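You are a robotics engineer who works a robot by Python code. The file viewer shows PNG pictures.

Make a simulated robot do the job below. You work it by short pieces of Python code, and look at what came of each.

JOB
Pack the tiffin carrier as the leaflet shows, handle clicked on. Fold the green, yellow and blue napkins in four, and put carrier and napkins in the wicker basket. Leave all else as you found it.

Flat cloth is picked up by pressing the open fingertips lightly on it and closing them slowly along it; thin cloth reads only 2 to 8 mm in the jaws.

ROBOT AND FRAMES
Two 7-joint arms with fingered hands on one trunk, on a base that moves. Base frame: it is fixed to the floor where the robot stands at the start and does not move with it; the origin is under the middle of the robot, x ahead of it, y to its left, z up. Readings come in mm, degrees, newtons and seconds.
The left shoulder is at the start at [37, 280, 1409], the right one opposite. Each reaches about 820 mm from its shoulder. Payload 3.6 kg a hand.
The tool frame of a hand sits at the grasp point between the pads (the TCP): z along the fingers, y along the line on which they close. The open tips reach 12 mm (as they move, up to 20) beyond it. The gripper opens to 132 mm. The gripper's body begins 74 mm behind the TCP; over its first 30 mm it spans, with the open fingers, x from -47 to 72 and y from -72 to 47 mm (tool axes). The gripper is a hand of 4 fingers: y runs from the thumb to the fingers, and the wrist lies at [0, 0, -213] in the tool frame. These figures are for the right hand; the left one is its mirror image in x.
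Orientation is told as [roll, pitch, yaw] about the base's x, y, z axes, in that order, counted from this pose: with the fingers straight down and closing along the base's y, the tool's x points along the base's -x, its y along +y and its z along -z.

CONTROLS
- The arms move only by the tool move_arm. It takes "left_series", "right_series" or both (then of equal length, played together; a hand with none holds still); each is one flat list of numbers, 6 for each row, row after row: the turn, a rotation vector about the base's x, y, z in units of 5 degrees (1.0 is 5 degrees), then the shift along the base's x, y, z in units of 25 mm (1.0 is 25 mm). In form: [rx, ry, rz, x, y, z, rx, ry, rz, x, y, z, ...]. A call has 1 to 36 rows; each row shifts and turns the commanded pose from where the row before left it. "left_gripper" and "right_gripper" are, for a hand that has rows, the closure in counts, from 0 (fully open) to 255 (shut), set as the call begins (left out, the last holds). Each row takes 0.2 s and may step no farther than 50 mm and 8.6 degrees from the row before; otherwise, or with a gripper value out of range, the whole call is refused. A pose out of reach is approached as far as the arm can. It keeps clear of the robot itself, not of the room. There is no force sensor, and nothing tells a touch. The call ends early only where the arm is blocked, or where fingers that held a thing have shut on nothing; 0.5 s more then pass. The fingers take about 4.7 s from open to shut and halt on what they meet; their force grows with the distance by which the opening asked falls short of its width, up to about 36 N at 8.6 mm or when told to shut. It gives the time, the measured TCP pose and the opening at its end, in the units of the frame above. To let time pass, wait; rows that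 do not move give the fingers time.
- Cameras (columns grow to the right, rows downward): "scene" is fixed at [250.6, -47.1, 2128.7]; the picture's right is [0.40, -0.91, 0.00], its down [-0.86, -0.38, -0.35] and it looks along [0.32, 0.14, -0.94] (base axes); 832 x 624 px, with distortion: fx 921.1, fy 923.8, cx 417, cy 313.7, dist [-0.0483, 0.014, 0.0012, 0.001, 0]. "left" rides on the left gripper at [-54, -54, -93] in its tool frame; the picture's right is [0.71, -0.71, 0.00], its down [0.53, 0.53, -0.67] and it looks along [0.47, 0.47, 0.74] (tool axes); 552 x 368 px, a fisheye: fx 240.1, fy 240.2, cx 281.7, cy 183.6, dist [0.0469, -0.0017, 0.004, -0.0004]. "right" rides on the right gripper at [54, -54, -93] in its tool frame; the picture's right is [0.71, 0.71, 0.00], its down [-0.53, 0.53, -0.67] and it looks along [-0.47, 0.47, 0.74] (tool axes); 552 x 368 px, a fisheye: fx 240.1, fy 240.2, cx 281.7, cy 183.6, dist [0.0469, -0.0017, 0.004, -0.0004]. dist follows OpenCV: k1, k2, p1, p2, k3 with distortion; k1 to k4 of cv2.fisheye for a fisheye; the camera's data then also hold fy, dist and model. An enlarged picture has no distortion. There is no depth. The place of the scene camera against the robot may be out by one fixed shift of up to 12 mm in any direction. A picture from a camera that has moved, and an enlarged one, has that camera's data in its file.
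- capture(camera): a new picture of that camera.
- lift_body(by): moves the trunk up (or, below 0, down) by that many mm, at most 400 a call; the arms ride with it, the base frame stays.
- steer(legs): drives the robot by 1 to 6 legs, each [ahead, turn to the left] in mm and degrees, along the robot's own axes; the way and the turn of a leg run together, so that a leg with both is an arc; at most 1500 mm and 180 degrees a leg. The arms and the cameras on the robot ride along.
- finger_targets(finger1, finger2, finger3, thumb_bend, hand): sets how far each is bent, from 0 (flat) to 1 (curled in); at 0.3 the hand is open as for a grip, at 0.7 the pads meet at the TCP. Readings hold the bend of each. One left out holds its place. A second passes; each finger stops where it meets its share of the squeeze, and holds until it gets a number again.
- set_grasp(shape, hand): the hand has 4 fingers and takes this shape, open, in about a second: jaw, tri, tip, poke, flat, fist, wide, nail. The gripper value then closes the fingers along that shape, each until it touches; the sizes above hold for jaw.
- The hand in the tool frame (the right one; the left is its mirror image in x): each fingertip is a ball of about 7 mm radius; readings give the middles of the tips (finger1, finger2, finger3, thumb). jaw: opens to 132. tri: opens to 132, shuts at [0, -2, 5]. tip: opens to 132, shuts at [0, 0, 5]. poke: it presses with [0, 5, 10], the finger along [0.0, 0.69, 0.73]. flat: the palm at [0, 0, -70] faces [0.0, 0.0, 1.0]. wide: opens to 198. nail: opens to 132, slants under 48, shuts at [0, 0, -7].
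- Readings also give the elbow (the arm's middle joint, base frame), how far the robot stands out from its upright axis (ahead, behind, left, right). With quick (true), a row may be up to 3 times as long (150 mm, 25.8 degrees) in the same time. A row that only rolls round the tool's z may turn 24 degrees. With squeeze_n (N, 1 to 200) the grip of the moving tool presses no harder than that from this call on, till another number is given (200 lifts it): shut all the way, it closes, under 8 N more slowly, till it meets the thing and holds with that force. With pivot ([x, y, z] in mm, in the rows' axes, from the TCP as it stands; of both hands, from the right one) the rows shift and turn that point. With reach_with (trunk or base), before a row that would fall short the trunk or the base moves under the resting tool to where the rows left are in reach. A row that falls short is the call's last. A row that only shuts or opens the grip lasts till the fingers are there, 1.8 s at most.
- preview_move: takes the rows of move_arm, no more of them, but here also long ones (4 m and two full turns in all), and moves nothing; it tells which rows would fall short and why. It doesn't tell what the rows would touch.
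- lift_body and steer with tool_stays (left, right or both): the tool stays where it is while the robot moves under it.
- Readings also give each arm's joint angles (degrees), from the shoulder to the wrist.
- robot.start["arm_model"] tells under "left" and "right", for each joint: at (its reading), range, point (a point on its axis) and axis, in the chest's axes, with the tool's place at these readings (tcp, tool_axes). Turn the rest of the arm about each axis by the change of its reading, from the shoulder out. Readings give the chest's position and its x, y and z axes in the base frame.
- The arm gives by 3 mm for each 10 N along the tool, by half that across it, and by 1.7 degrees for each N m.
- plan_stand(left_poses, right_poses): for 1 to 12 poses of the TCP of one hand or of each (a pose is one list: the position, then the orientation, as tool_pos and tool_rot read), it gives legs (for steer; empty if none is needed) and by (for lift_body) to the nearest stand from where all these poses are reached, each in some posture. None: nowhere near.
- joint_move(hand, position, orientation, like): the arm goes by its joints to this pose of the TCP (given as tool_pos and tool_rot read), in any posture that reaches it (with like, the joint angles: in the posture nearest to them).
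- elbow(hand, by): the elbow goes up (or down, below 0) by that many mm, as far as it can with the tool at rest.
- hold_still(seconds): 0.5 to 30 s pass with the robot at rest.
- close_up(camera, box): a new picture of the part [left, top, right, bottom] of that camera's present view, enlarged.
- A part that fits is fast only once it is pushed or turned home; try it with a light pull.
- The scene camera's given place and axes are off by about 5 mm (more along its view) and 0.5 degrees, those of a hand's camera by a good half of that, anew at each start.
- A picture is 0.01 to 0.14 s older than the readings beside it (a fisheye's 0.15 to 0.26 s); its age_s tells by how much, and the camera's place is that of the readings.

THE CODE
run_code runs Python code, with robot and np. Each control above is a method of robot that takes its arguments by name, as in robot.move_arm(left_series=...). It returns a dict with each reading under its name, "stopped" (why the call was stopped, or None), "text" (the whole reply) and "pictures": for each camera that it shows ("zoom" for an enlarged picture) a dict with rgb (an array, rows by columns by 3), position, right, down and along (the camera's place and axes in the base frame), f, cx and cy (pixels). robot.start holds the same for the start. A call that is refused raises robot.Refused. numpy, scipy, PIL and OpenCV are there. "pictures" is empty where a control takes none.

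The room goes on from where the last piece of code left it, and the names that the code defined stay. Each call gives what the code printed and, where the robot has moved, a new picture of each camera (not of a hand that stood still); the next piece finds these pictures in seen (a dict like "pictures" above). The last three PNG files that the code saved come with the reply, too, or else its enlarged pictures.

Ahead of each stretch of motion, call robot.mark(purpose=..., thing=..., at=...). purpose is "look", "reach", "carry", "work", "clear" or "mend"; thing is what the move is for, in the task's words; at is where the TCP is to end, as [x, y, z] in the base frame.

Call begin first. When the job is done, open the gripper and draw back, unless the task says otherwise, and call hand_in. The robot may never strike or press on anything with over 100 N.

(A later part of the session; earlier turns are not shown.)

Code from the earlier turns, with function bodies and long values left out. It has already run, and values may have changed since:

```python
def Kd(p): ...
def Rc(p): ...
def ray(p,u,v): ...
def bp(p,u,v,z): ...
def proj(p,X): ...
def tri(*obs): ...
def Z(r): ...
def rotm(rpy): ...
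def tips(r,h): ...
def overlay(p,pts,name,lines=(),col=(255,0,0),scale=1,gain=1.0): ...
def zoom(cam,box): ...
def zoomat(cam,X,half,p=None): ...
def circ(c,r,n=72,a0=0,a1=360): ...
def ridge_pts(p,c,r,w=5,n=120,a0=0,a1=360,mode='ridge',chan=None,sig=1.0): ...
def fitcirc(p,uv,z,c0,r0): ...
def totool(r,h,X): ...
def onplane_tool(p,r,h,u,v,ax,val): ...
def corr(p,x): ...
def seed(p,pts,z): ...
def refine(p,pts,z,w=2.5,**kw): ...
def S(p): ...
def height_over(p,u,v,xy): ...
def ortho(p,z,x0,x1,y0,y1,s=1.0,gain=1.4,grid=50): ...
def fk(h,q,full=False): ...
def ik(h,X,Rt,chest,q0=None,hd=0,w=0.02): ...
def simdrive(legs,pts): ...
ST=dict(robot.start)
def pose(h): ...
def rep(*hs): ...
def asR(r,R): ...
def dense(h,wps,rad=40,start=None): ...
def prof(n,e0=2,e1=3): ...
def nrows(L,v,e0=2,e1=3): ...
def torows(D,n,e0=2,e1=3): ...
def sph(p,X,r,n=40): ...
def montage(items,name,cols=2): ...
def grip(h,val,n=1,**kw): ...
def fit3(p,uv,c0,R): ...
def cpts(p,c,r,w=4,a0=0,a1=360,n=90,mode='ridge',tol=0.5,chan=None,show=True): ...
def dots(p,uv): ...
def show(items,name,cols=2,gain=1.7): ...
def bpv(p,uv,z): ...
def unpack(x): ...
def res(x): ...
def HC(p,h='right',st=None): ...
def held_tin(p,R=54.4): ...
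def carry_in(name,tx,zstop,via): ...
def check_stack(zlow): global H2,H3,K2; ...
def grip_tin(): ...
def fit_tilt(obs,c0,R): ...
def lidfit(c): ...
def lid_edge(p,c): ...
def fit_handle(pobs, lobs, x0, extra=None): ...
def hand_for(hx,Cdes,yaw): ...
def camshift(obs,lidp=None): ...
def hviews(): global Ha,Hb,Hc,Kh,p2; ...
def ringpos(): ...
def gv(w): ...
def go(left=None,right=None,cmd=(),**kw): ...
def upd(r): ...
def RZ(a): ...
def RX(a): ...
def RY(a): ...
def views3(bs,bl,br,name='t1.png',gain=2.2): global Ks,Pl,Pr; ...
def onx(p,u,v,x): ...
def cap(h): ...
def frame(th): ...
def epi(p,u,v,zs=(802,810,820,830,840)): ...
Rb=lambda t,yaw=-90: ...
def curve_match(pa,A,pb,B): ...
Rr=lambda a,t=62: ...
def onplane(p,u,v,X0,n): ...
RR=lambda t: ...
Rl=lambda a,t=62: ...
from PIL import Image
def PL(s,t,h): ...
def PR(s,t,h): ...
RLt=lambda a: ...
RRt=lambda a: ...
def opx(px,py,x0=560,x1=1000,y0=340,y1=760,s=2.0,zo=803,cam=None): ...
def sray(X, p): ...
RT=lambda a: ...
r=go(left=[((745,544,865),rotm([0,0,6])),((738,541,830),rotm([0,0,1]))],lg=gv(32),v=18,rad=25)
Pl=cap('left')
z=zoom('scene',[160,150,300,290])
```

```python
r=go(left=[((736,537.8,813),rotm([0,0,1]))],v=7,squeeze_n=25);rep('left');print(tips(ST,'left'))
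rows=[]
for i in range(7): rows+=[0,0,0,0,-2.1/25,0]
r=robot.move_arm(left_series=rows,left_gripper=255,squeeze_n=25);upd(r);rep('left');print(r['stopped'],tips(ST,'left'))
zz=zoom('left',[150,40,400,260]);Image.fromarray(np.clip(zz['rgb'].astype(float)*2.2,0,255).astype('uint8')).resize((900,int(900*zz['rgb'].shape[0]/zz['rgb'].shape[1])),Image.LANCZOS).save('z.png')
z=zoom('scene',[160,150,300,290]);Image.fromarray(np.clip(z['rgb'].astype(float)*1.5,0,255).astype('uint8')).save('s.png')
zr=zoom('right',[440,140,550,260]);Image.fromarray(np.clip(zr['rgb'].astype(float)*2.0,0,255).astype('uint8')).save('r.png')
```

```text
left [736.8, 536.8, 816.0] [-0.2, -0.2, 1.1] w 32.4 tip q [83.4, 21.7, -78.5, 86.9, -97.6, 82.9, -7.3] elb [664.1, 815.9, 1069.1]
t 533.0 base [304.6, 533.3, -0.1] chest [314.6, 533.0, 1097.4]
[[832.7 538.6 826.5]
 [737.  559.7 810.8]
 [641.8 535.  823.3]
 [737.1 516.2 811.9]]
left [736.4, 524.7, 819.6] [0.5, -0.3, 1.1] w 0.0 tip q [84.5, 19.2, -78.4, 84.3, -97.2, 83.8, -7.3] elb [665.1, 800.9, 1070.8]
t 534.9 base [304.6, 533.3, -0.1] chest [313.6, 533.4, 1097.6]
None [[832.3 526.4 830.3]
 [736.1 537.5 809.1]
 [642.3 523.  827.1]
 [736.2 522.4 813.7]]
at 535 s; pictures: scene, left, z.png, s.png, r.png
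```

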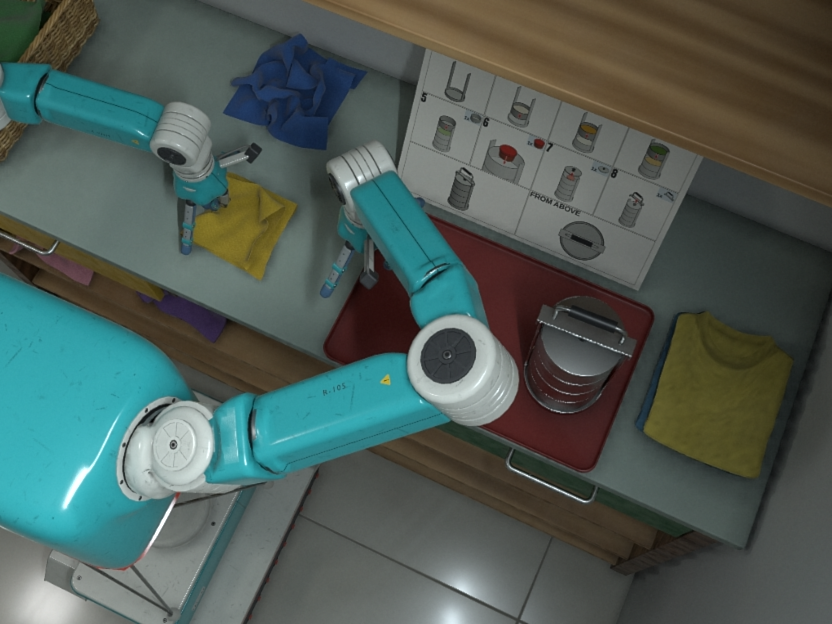

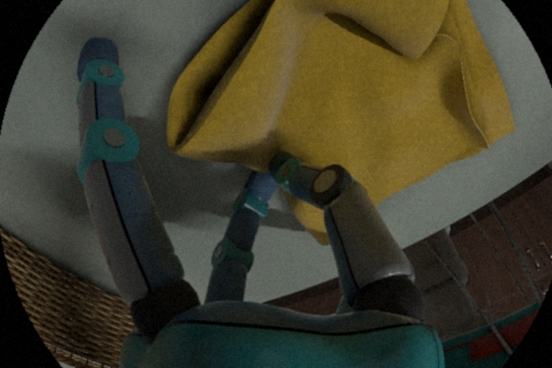

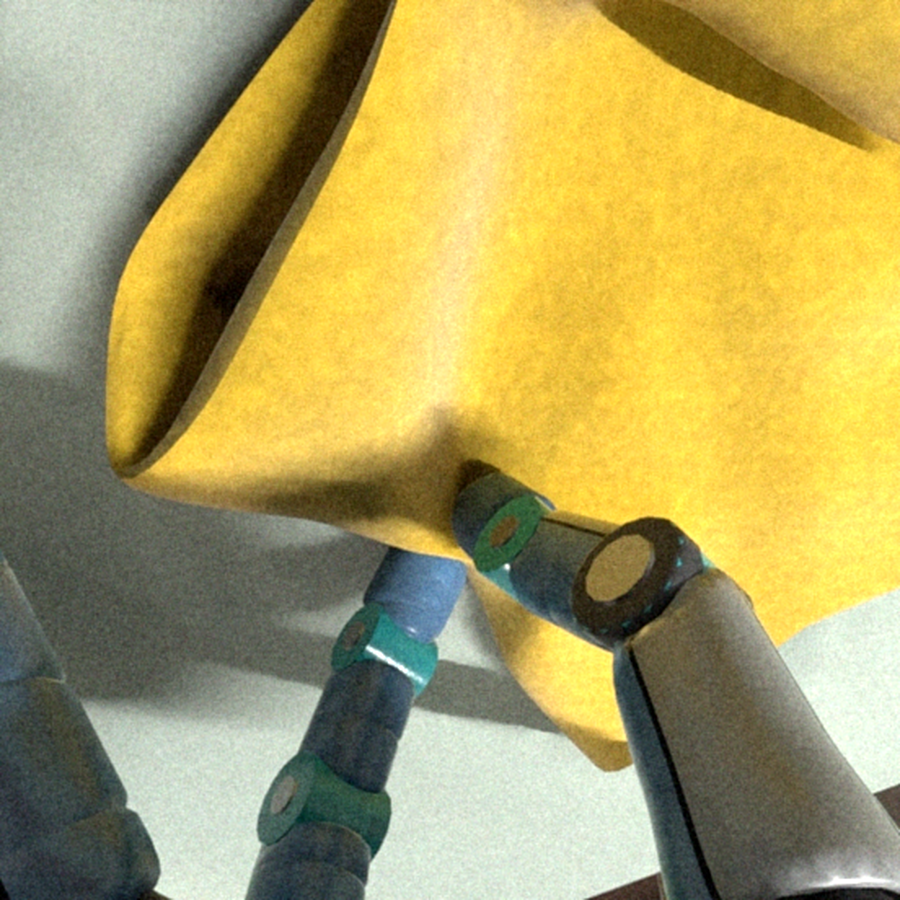

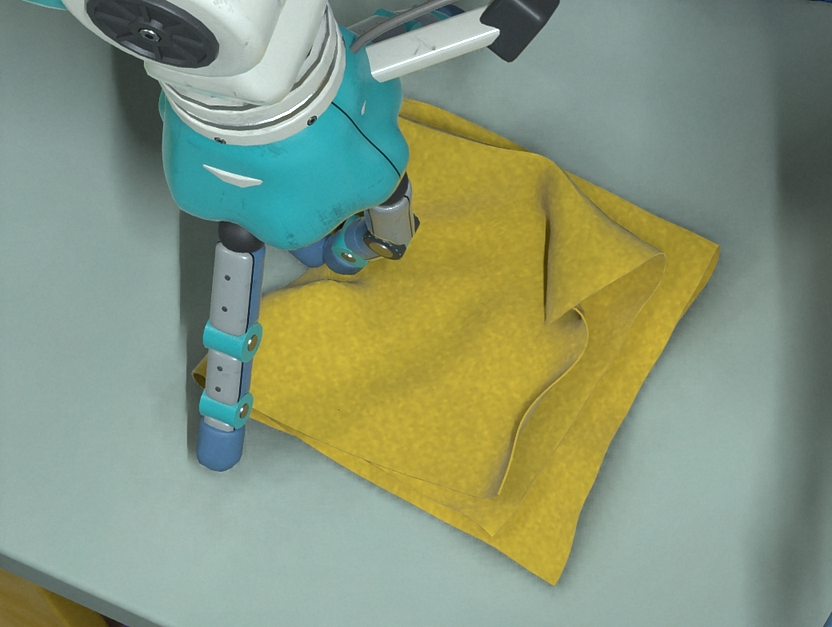

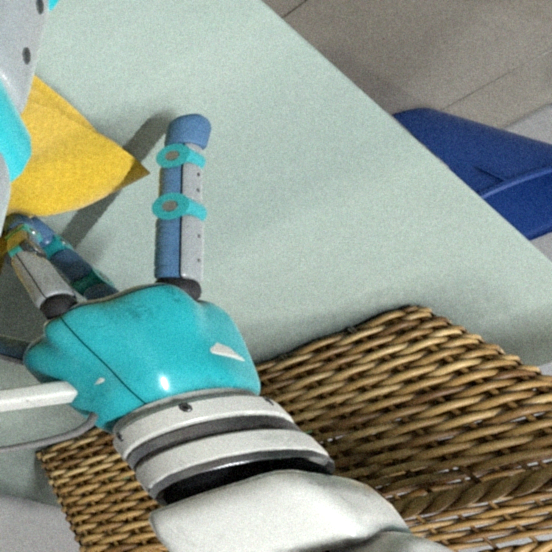

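```python
robot.mark(purpose='carry',thing='yellow napkin',at=[736,560,985])
r=go(left=[((736,522,860),None),((736,525,920),None),((736,560,992),rotm([0,0,5]))],v=16,rad=30,squeeze_n=25)
rep('left');print(r['stopped'],tips(ST,'left'))
zz=zoom('left',[120,0,460,340]);Image.fromarray(np.clip(zz['rgb'].astype(float)*2.2,0,255).astype('uint8')).resize((900,int(900*zz['rgb'].shape[0]/zz['rgb'].shape[1])),Image.LANCZOS).save('z.png')
z=zoom('scene',[100,100,300,290]);Image.fromarray(np.clip(z['rgb'].astype(float)*1.5,0,255).astype('uint8')).save('s.png')
zr=zoom('right',[412,180,552,320]);Image.fromarray(np.clip(zr['rgb'].astype(float)*2.0,0,255).astype('uint8')).save('r.png')
```

```text
left [735.7, 558.9, 985.5] [-0.5, 0.4, 4.7] w 0.0 tip q [96.5, 30.3, -66.6, 91.1, -82.4, 96.7, -4.0] elb [664.1, 838.0, 1160.9]
t 538.6 base [304.6, 533.3, -0.1] chest [315.0, 533.0, 1097.4]
None [[810.3 564.4 980.7]
 [734.6 567.3 976.1]
 [653.1 552.5 985.1]
 [735.5 558.6 980. ]]
at 540 s; pictures: scene, left, z.png, s.png, r.png
```

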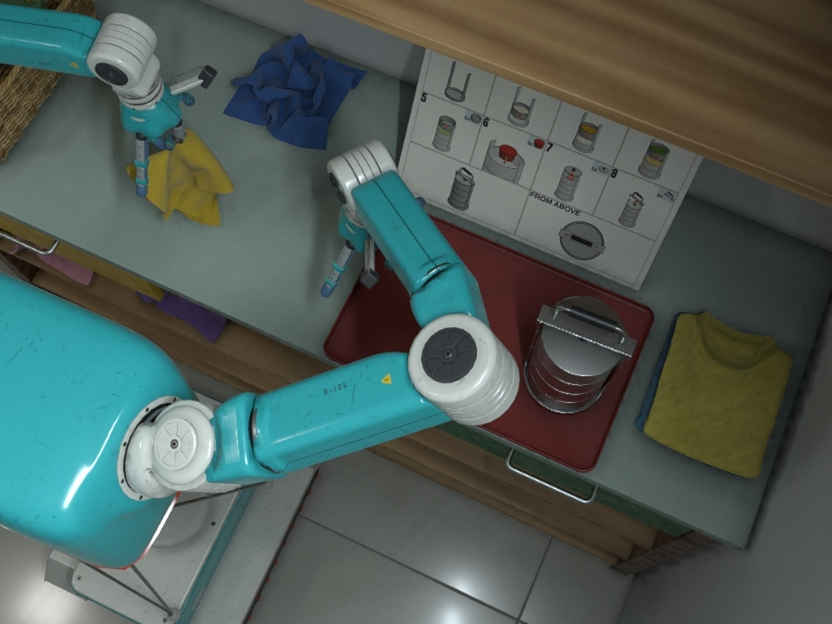

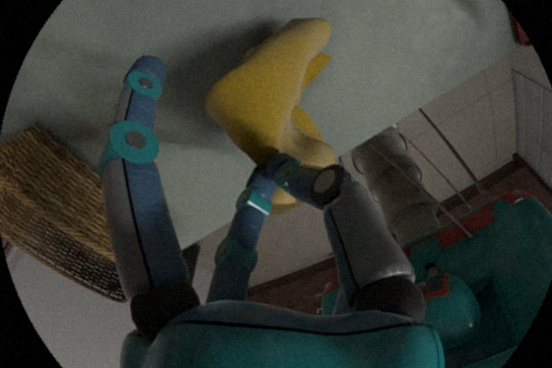

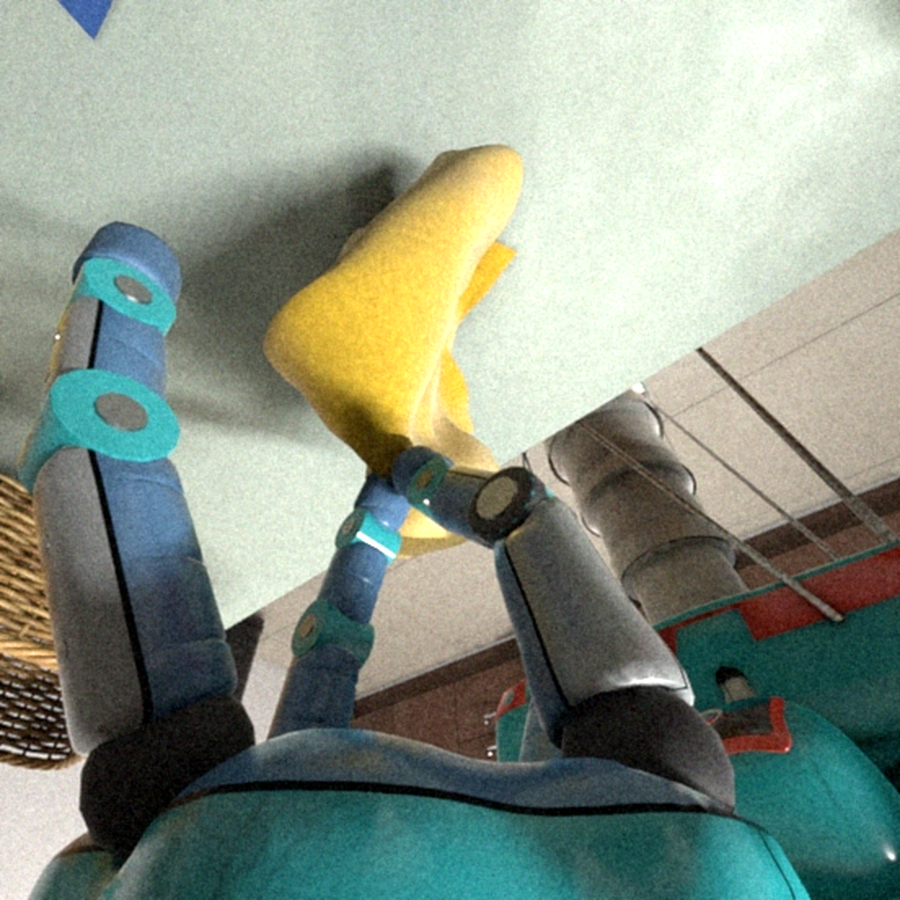

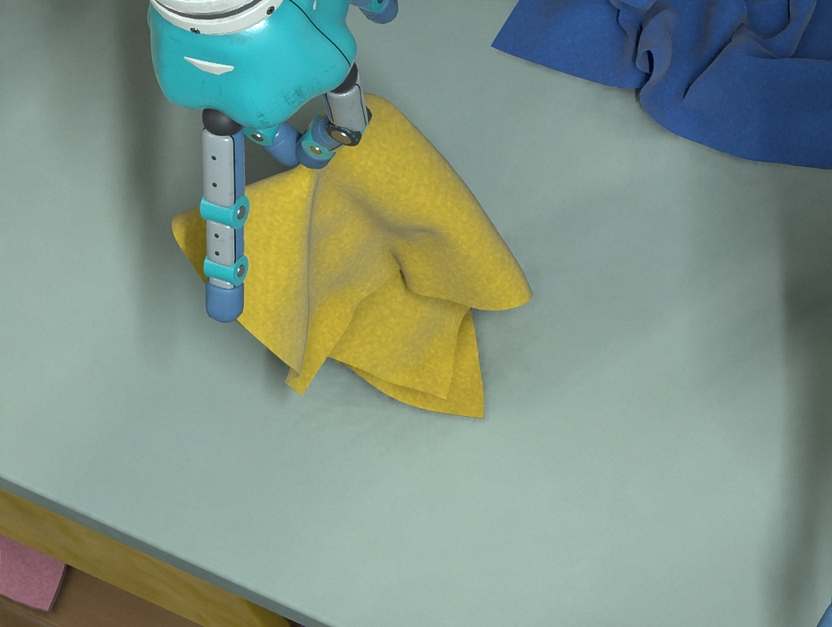

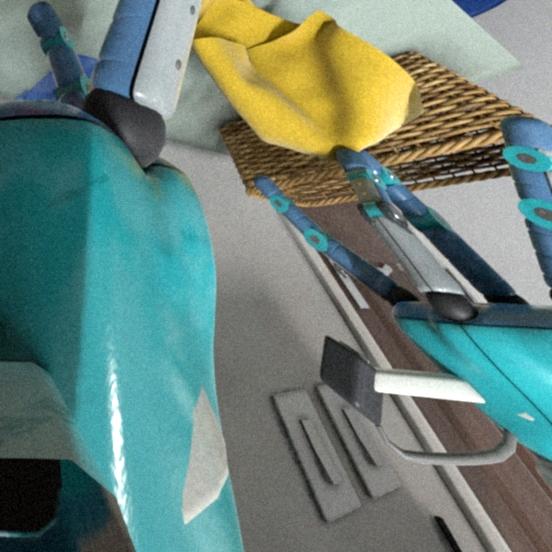

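```python
z=zoom('scene',[115,115,255,235]);Image.fromarray(np.clip(z['rgb'].astype(float)*1.6,0,255).astype('uint8')).save('s.png')
zr=zoom('right',[400,130,530,260]);Image.fromarray(np.clip(zr['rgb'].astype(float)*2.0,0,255).astype('uint8')).rotate(180).resize((900,900),Image.LANCZOS).save('r.png')
zz=zoom('left',[190,0,380,230]);Image.fromarray(np.clip(zz['rgb'].astype(float)*2.2,0,255).astype('uint8')).resize((800,int(800*zz['rgb'].shape[0]/zz['rgb'].shape[1])),Image.LANCZOS).save('z.png')
print(z['rgb'].shape,zr['rgb'].shape,zz['rgb'].shape)
```

```text
(627, 832, 3) (552, 552, 3) (552, 552, 3)
at 540 s; pictures: s.png, r.png, z.png
```

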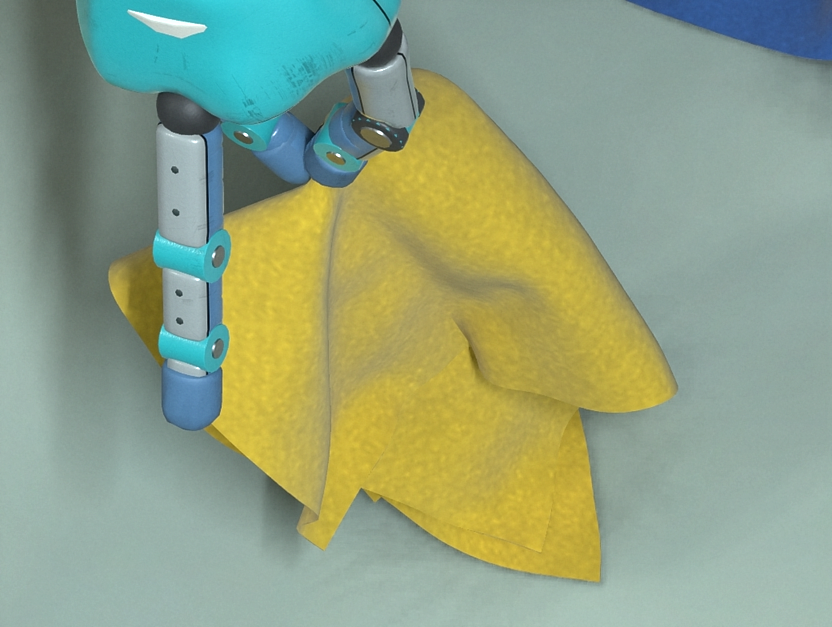

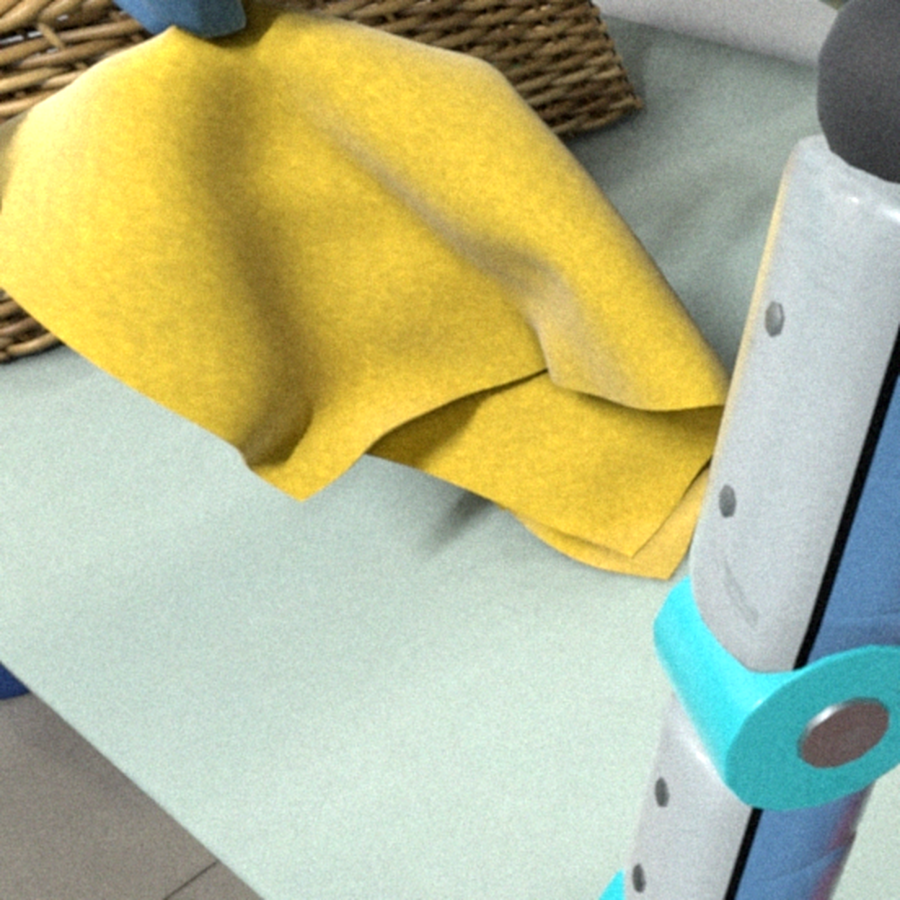

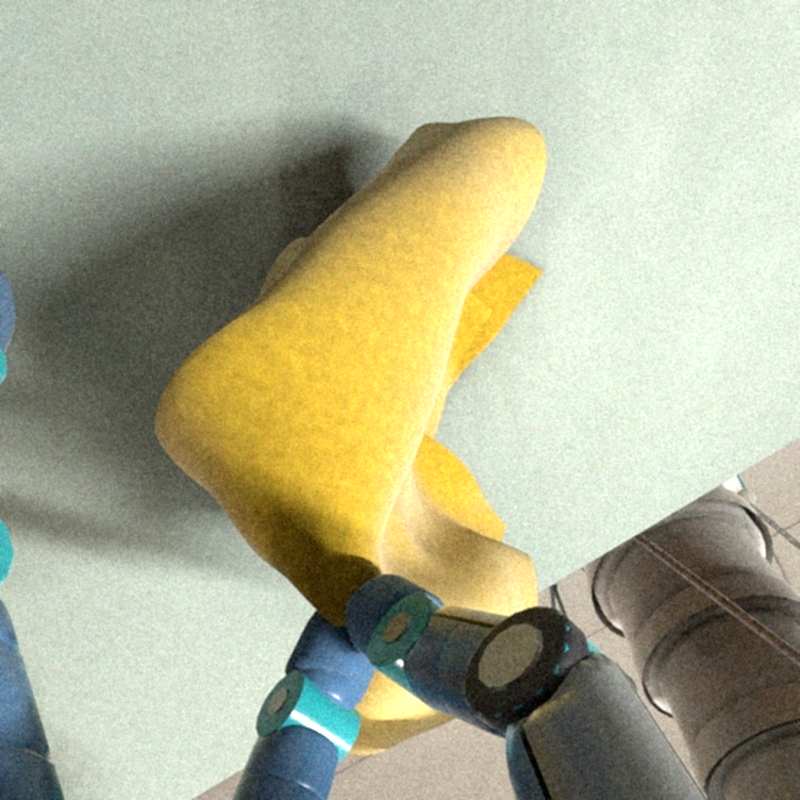

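```python
def rr(a,b): return (zr,551-a*552/900,551-b*552/900)
def ll(a,b): return (zz,a*552/800,b*552/800)
print('C',tri((z,325,548),rr(303,498)))
print('L3',tri((z,541,551),rr(633,555)))
print('L2',tri((z,600,581),rr(667,578)),tri((z,600,581),ll(542,270)))
print('K',tri((z,425,70),rr(490,62)),tri((z,425,70),ll(157,425)))
print('kink',tri((z,480,375),rr(550,372)))
print('S',tri((z,677,390),ll(545,150)))
print('curl',tri((z,297,530),rr(245,462)))
```

```text
C (array([664.2, 554.9, 859.6]), [0.1, 0.1])
L3 (array([708.5, 520.6, 802. ]), [0.5, 0.5])
L2 (array([706.7, 499.1, 802.2]), [0.6, 0.6]) (array([709.9, 502.3, 794.8]), [0.0, 0.0])
K (array([782.9, 563.7, 942.6]), [1.0, 1.0]) (array([781.6, 570.5, 947.5]), [8.1, 8.1])
kink (array([731.9, 538.5, 864.3]), [0.3, 0.3])
S (array([753. , 487.2, 855.9]), [1.8, 1.8])
curl (array([662.3, 558.7, 873.9]), [0.8, 0.8])
at 540 s; pictures: none, as the robot has not moved
```

```python
robot.mark(purpose='mend',thing='yellow napkin',at=[690,560,1140])
r=go(left=[((715,556,1060),rotm([0,0,30])),((690,560,1140),rotm([0,0,70]))],
     right=[((705,290,975),Rr(30,25)),((690,385,985),Rr(0,62))],rg=gv(30),v=18,rad=40,dry=True)
r=go(left=[((715,556,1060),rotm([0,0,30])),((690,560,1140),rotm([0,0,70]))],
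     right=[((705,290,975),Rr(30,25)),((690,385,985),Rr(0,62))],rg=gv(30),v=18,rad=40,squeeze_n=25)
rep('left','right');print(r['stopped'])
Ks=robot.capture(camera='scene')['pictures']['scene']
Pr=cap('right');Pl=cap('left')
Image.fromarray(np.clip(Pr['rgb'].astype(float)*2.0,0,255).astype('uint8')).resize((1104,736),Image.LANCZOS).save('r.png')
z=zoom('scene',[50,80,290,280]);Image.fromarray(np.clip(z['rgb'].astype(float)*1.6,0,255).astype('uint8')).save('s.png')
```

```text
every row is in reach
left fingertips at the last pose, as now bent (base frame): [[716.0, 629.0, 1137.0], [682.0, 562.0, 1130.0], [662.0, 481.0, 1139.0], [691.0, 559.0, 1135.0]]
right fingertips at the last pose, as now bent (base frame): [[690.0, 424.0, 1069.0], [719.0, 391.0, 982.0], [689.0, 336.0, 906.0], [661.0, 390.0, 983.0]] 29
left [690.5, 558.4, 1140.8] [-0.3, -0.3, 70.1] w 0.0 tip q [119.7, 36.0, -70.1, 86.7, -60.4, 100.8, 61.1] elb [620.1, 831.1, 1288.1]
right [689.8, 385.5, 985.3] [-0.5, 62.2, -90.3] w 30.2 tip q [77.5, 83.3, -80.5, 122.2, 154.4, -35.0, 14.7] elb [506.9, -15.0, 1158.9]
t 546.4 base [304.6, 533.3, -0.1] chest [314.6, 533.0, 1098.3]
None
at 546 s; pictures: scene, right, left, r.png, s.png
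```

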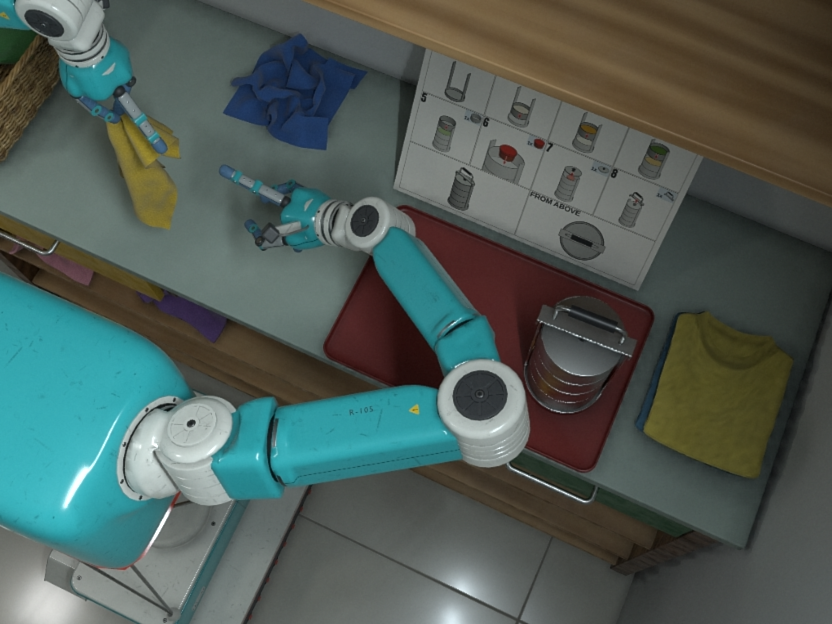

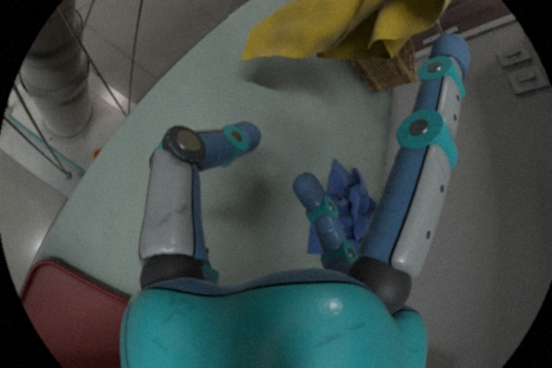

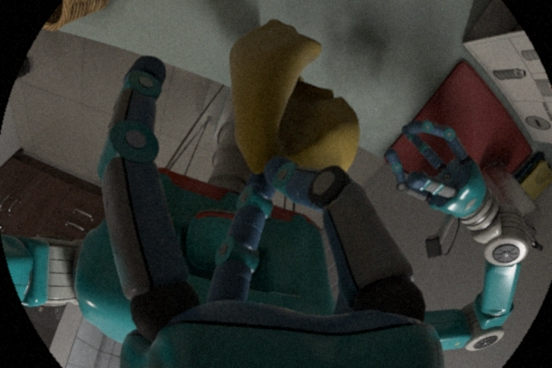

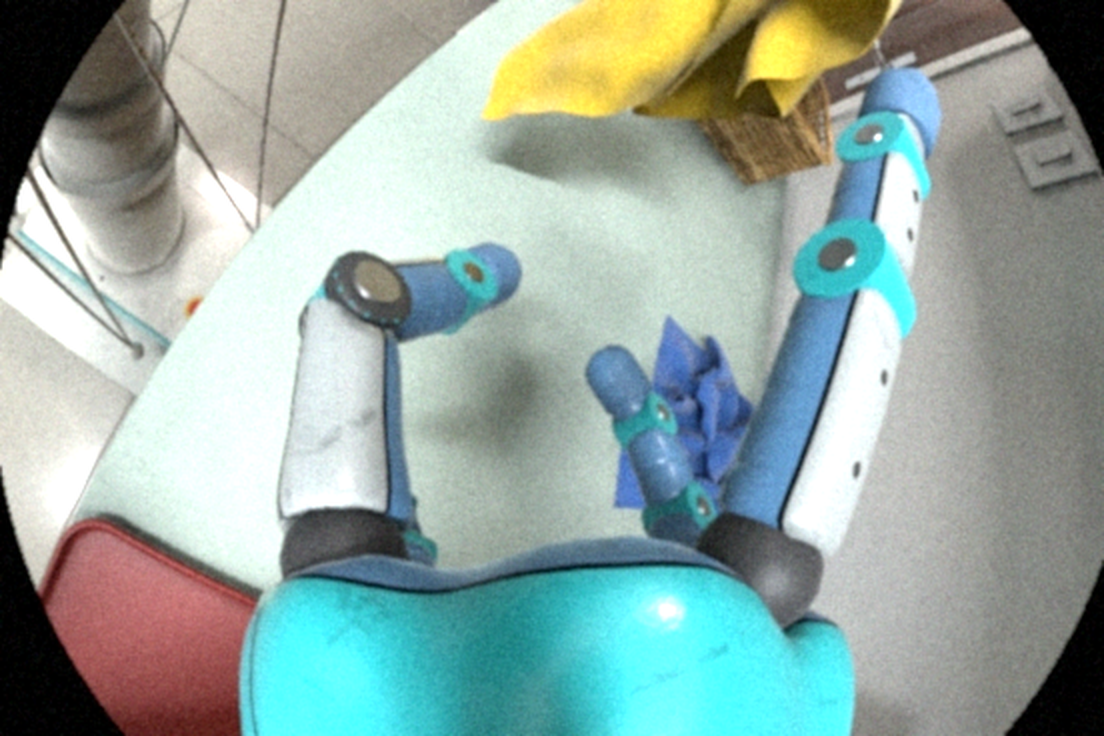

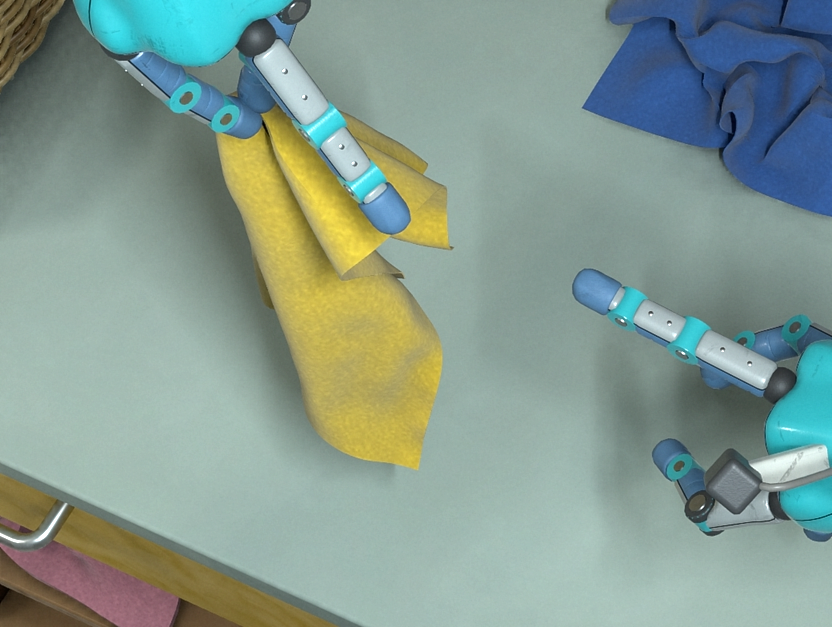

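```python
zr=zoom('right',[225,0,345,120]);Image.fromarray(np.clip(zr['rgb'].astype(float)*2.0,0,255).astype('uint8')).resize((828,828),Image.LANCZOS).save('r.png')
z2=zoom('scene',[115,160,205,240]);Image.fromarray(np.clip(z2['rgb'].astype(float)*1.6,0,255).astype('uint8')).save('s.png')
zl=zoom('left',[215,0,395,180]);Image.fromarray(np.clip(zl['rgb'].astype(float)*3.0,0,255).astype('uint8')).resize((828,828),Image.LANCZOS).save('l.png')
print(tri((z,418,468),(Pr,485/2,118/2)))
print('C',tri((z,453,247),(Pr,782/2,116/2)),tri((z,453,247),(Pr,750/2,80/2)))
print('D',tri((z,403,277),(Pr,634/2,113/2)))
```

```text
(array([644.3, 531.7, 886.7]), [0.5, 0.5])
C (array([ 709.3,  505.1, 1021.6]), [7.6, 7.6]) (array([ 701.2,  508.6, 1019.1]), [1.5, 1.5])
D (array([706.1, 561.7, 939.3]), [5.2, 5.2])
at 546 s; pictures: r.png, s.png, l.png
```

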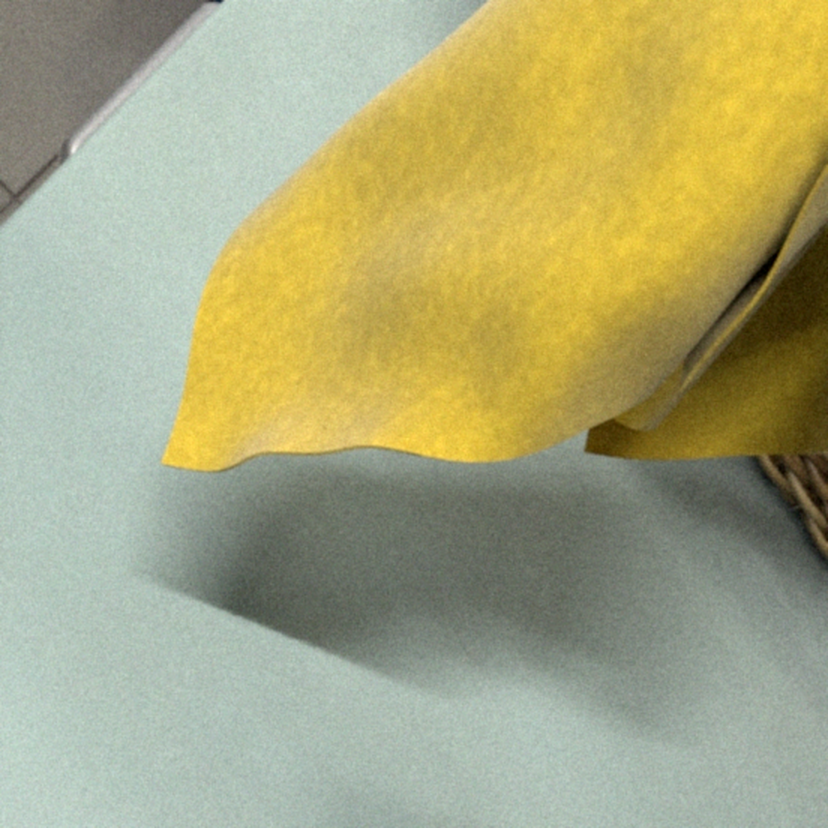

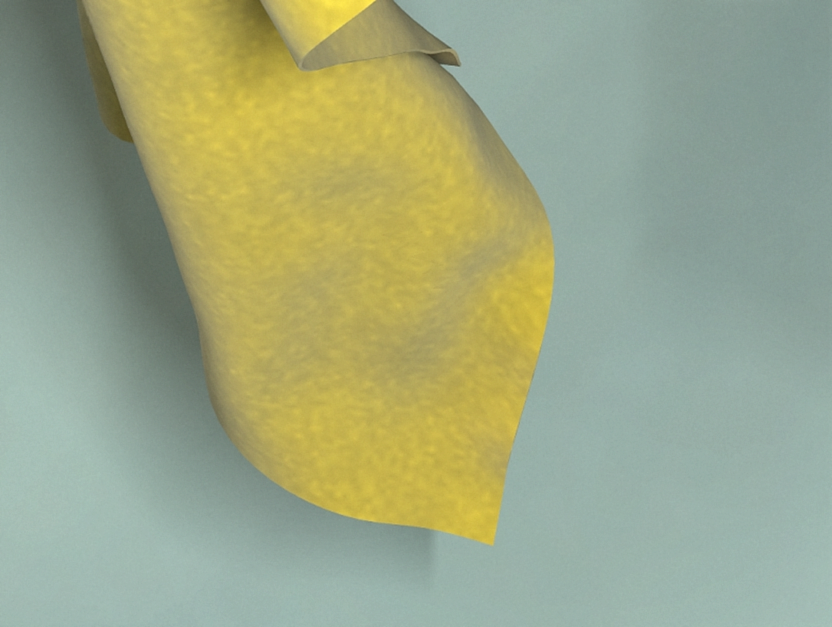

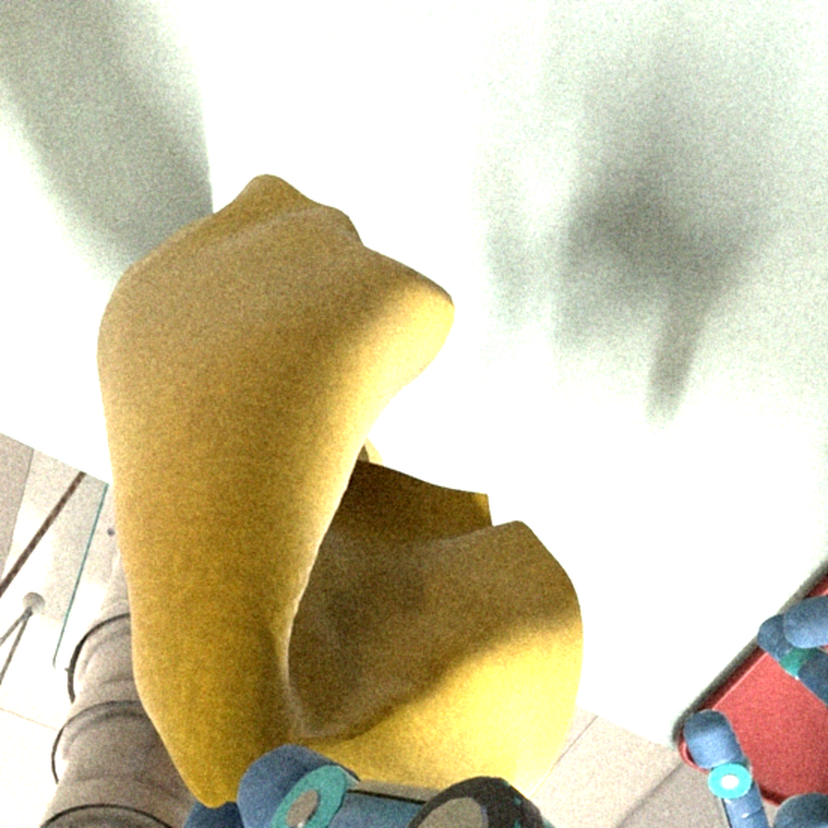

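```python
k=552/828
e1=[(163*k,463*k),(215*k,470*k),(260*k,453*k),(370*k,447*k),(440*k,458*k),(490*k,462*k),(560*k,440*k),(620*k,415*k)]
e2=[(163*k,463*k),(183*k,395*k),(192*k,335*k),(205*k,285*k),(240*k,225*k),(300*k,165*k)]
print(tri((z2,494,545),(zr,163*k,463*k)))
for q in curve_match(z2,[(505,490),(520,415),(540,335),(553,260)],zr,e1): print(q)
print()
for q in curve_match(z2,[(440,530),(380,522),(310,505),(250,460),(215,400)],zr,e2): print(q)
```

```text
(array([643.2, 530.4, 888.1]), [0.6, 0.6])
(array([650.8, 529.8, 896.6]), [0.1, 0.1])
(array([658.8, 524.9, 918.1]), [0.1, 0.1])
(array([669.1, 521.5, 935.2]), [0.0, 0.0])
(array([679.7, 521.5, 946.4]), [0.0, 0.0])

(array([641.5, 541.5, 887.1]), [0.0, 0.0])
(array([639. , 553.9, 885. ]), [0.0, 0.0])
(array([631.1, 559.1, 903. ]), [0.0, 0.0])
(array([630.8, 567.8, 915.7]), [0.0, 0.0])
(array([634.3, 575.1, 923. ]), [2.5, 2.5])
at 546 s; pictures: none, as the robot has not moved
```

```python
Cn=np.array([643.2,530.4,888.1]);e1d=np.array([.46,-.16,.87]);e2d=np.array([-.15,.98,.05])
ct=Cn+13*e1d+13*e2d
for ro in (10,-10):
    Rg=Rr(3,68)@RZ(ro);print(ro,ct+Rg@np.array([92,0,-8.]),ct+Rg@np.array([-92,0,-8.]),Rg[:,1].round(2))
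ro=10 if (Rr(3,68)@RZ(10))[0,0]<(Rr(3,68)@RZ(-10))[0,0] else -10
Rg=Rr(3,68)@RZ(ro);tz=Rg[:,2]
Tg=ct-5*tz
print(ct,Tg)
robot.mark(purpose='mend',thing='yellow napkin',at=Tg.round().tolist())
r=go(right=[(Tg-85*tz+np.array([8,0,0]),Rg),(Tg-38*tz,Rg)],v=18,rad=25)
rep('right');print(r['stopped'],tips(ST,'right'))
Pr=cap('right')
zr=zoom('right',[190,20,390,220]);Image.fromarray(np.clip(zr['rgb'].astype(float)*2.0,0,255).astype('uint8')).resize((828,828),Image.LANCZOS).save('r.png')
z2=zoom('scene',[115,150,235,250]);Image.fromarray(np.clip(z2['rgb'].astype(float)*1.6,0,255).astype('uint8')).save('s.png')
print(proj(zr,Cn)*828/552,proj(z2,Cn))
```

```text
10 [661.8 568.4 987.1] [633.4 498.9 819.1] [ 1.  -0.  -0.2]
-10 [629.9 566.7 987.1] [665.3 500.6 819.1] [1.  0.1 0.2]
[647.2 541.1 900.1] [647.5 536.4 901.9]
right [649.0, 501.8, 916.7] [22.3, 66.0, -62.8] w 30.2 tip q [68.3, 62.2, -81.2, 125.1, 131.6, -15.5, 18.7] elb [577.1, 37.9, 1077.0]
t 549.0 base [304.6, 533.3, -0.1] chest [314.7, 533.2, 1098.2]
None [[ 631.6  529.  1006.8]
 [ 669.2  509.   918.5]
 [ 665.9  465.4  835.7]
 [ 626.5  504.9  911.1]]
[[296.4 558. ]] [[384.4 496.4]]
at 549 s; pictures: scene, right, r.png, s.png
```

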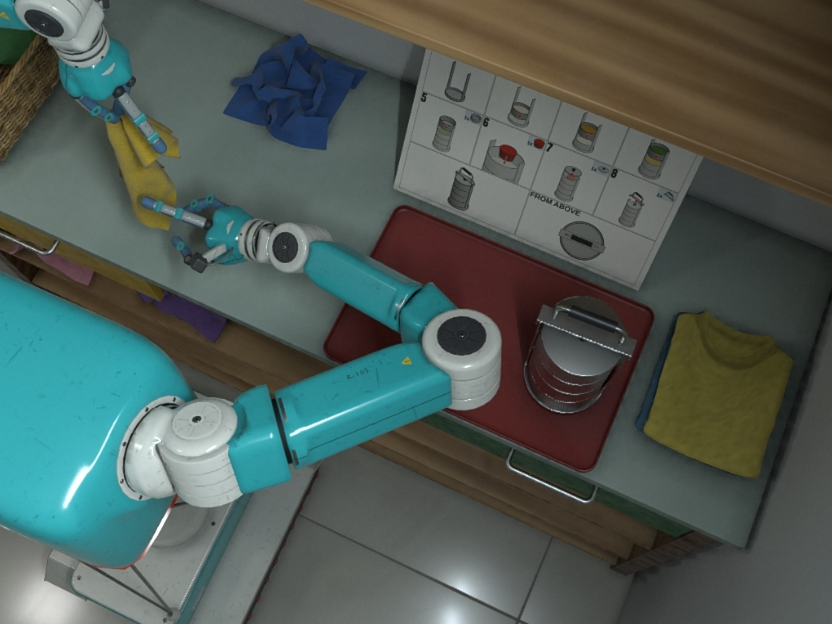

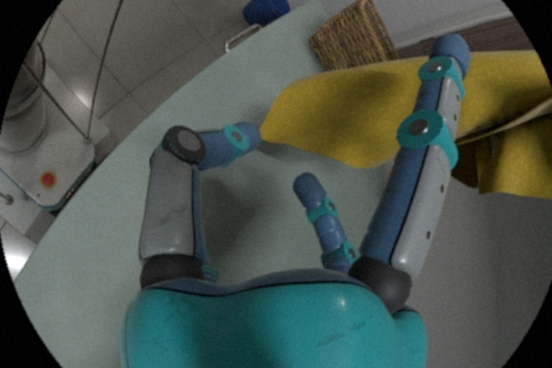

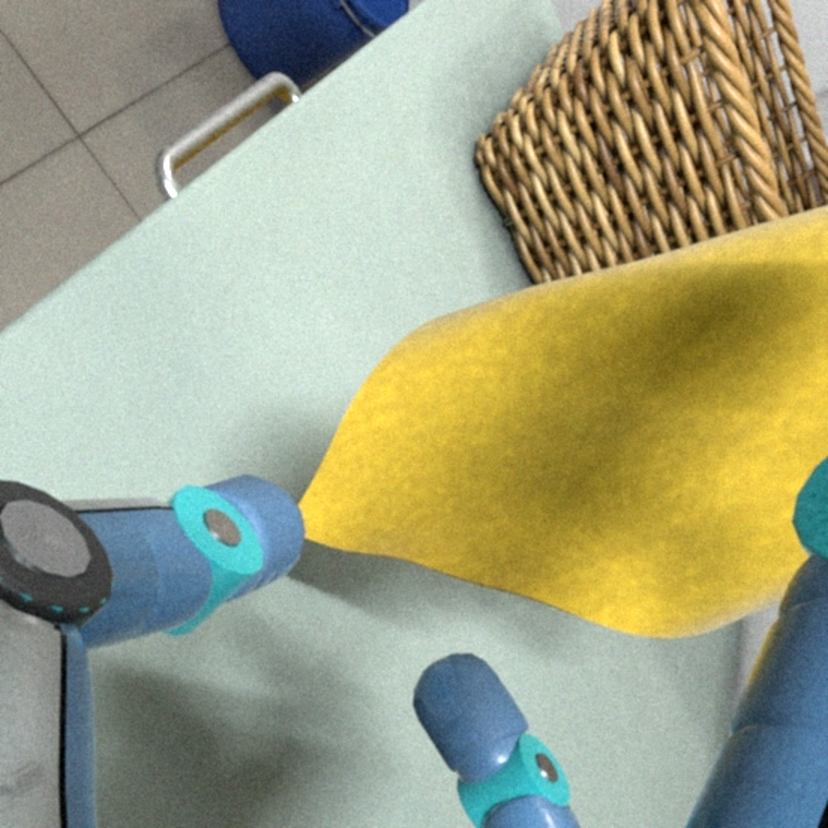

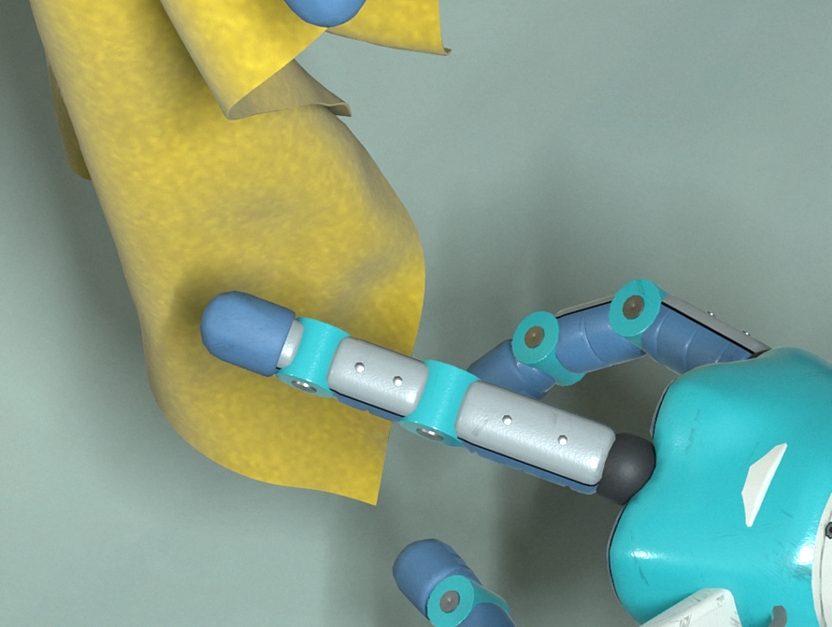

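```python
k=552/828
Cn,res=tri((z2,377,504),(zr,297*k,537*k));print(Cn,res)
e1=[(297*k,537*k),(350*k,550*k),(400*k,558*k),(470*k,580*k),(550*k,603*k),(620*k,630*k),(680*k,637*k),(740*k,620*k)]
e2=[(297*k,537*k),(305*k,490*k),(330*k,440*k),(370*k,375*k),(420*k,325*k),(480*k,302*k)]
E1=[q[0] for q in curve_match(z2,[(384,460),(390,425),(420,320),(426,265)],zr,e1)];print(np.round(E1,1))
E2=[q[0] for q in curve_match(z2,[(335,494),(280,484),(220,460),(165,410)],zr,e2)];print(np.round(E2,1))
for X in [Cn]+E1+E2: print(totool(ST,'right',X).round(1))
```

```text
[638.7 528.6 893.5] [0.3, 0.3]
[[645.1 525.8 908.1]
 [650.5 524.5 917.7]
 [667.  517.2 947.6]
 [678.3 524.  948.3]]
[[639.8 542.6 885.7]
 [635.6 554.2 889.5]
 [635.6 571.  888.4]
 [656.  612.7 843.6]]
[ -9.6 -10.6  34.1]
[ 1.6 -2.4 25.6]
[ 8.9  4.3 20.5]
[30.5 24.2  1.7]
[31.5 36.1  7.2]
[-11.8  -9.2  49.9]
[ -3.4 -11.4  59.3]
[ 1.7 -9.5 75.3]
[-28.    8.3 129.8]
at 549 s; pictures: none, as the robot has not moved
```

```python
X,Rn=pose('right')
Tg=X+Rn@np.array([1.4,-3.5,37.5])
r=go(right=[(Tg,None)],v=10);rep('right')
zr=zoom('right',[200,70,360,230]);Image.fromarray(np.clip(zr['rgb'].astype(float)*2.0,0,255).astype('uint8')).save('r0.png')
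r=grip('right',255,n=1,squeeze_n=25);rep('right');print(tips(ST,'right'))
zr=zoom('right',[200,70,360,230]);Image.fromarray(np.clip(zr['rgb'].astype(float)*2.0,0,255).astype('uint8')).save('r.png')
z2=zoom('scene',[115,150,235,250]);Image.fromarray(np.clip(z2['rgb'].astype(float)*1.6,0,255).astype('uint8')).save('s.png')
```

```text
right [644.0, 536.1, 903.1] [23.1, 66.0, -62.2] w 30.2 tip q [73.5, 55.6, -88.4, 123.6, 127.7, -8.1, 22.9] elb [604.0, 69.9, 1079.0]
t 550.7 base [304.6, 533.3, -0.1] chest [314.7, 533.2, 1098.2]
right [643.6, 536.2, 902.9] [23.1, 66.0, -62.1] w 0.0 tip q [73.4, 55.5, -88.4, 123.6, 127.7, -8.1, 22.9] elb [604.0, 69.9, 1079.0]
t 553.5 base [304.6, 533.3, -0.1] chest [314.8, 533.1, 1098.2]
[[627.8 567.  978. ]
 [646.9 544.5 900.5]
 [658.9 505.7 825.9]
 [640.5 541.4 899.6]]
at 554 s; pictures: scene, right, r0.png, r.png, s.png
```

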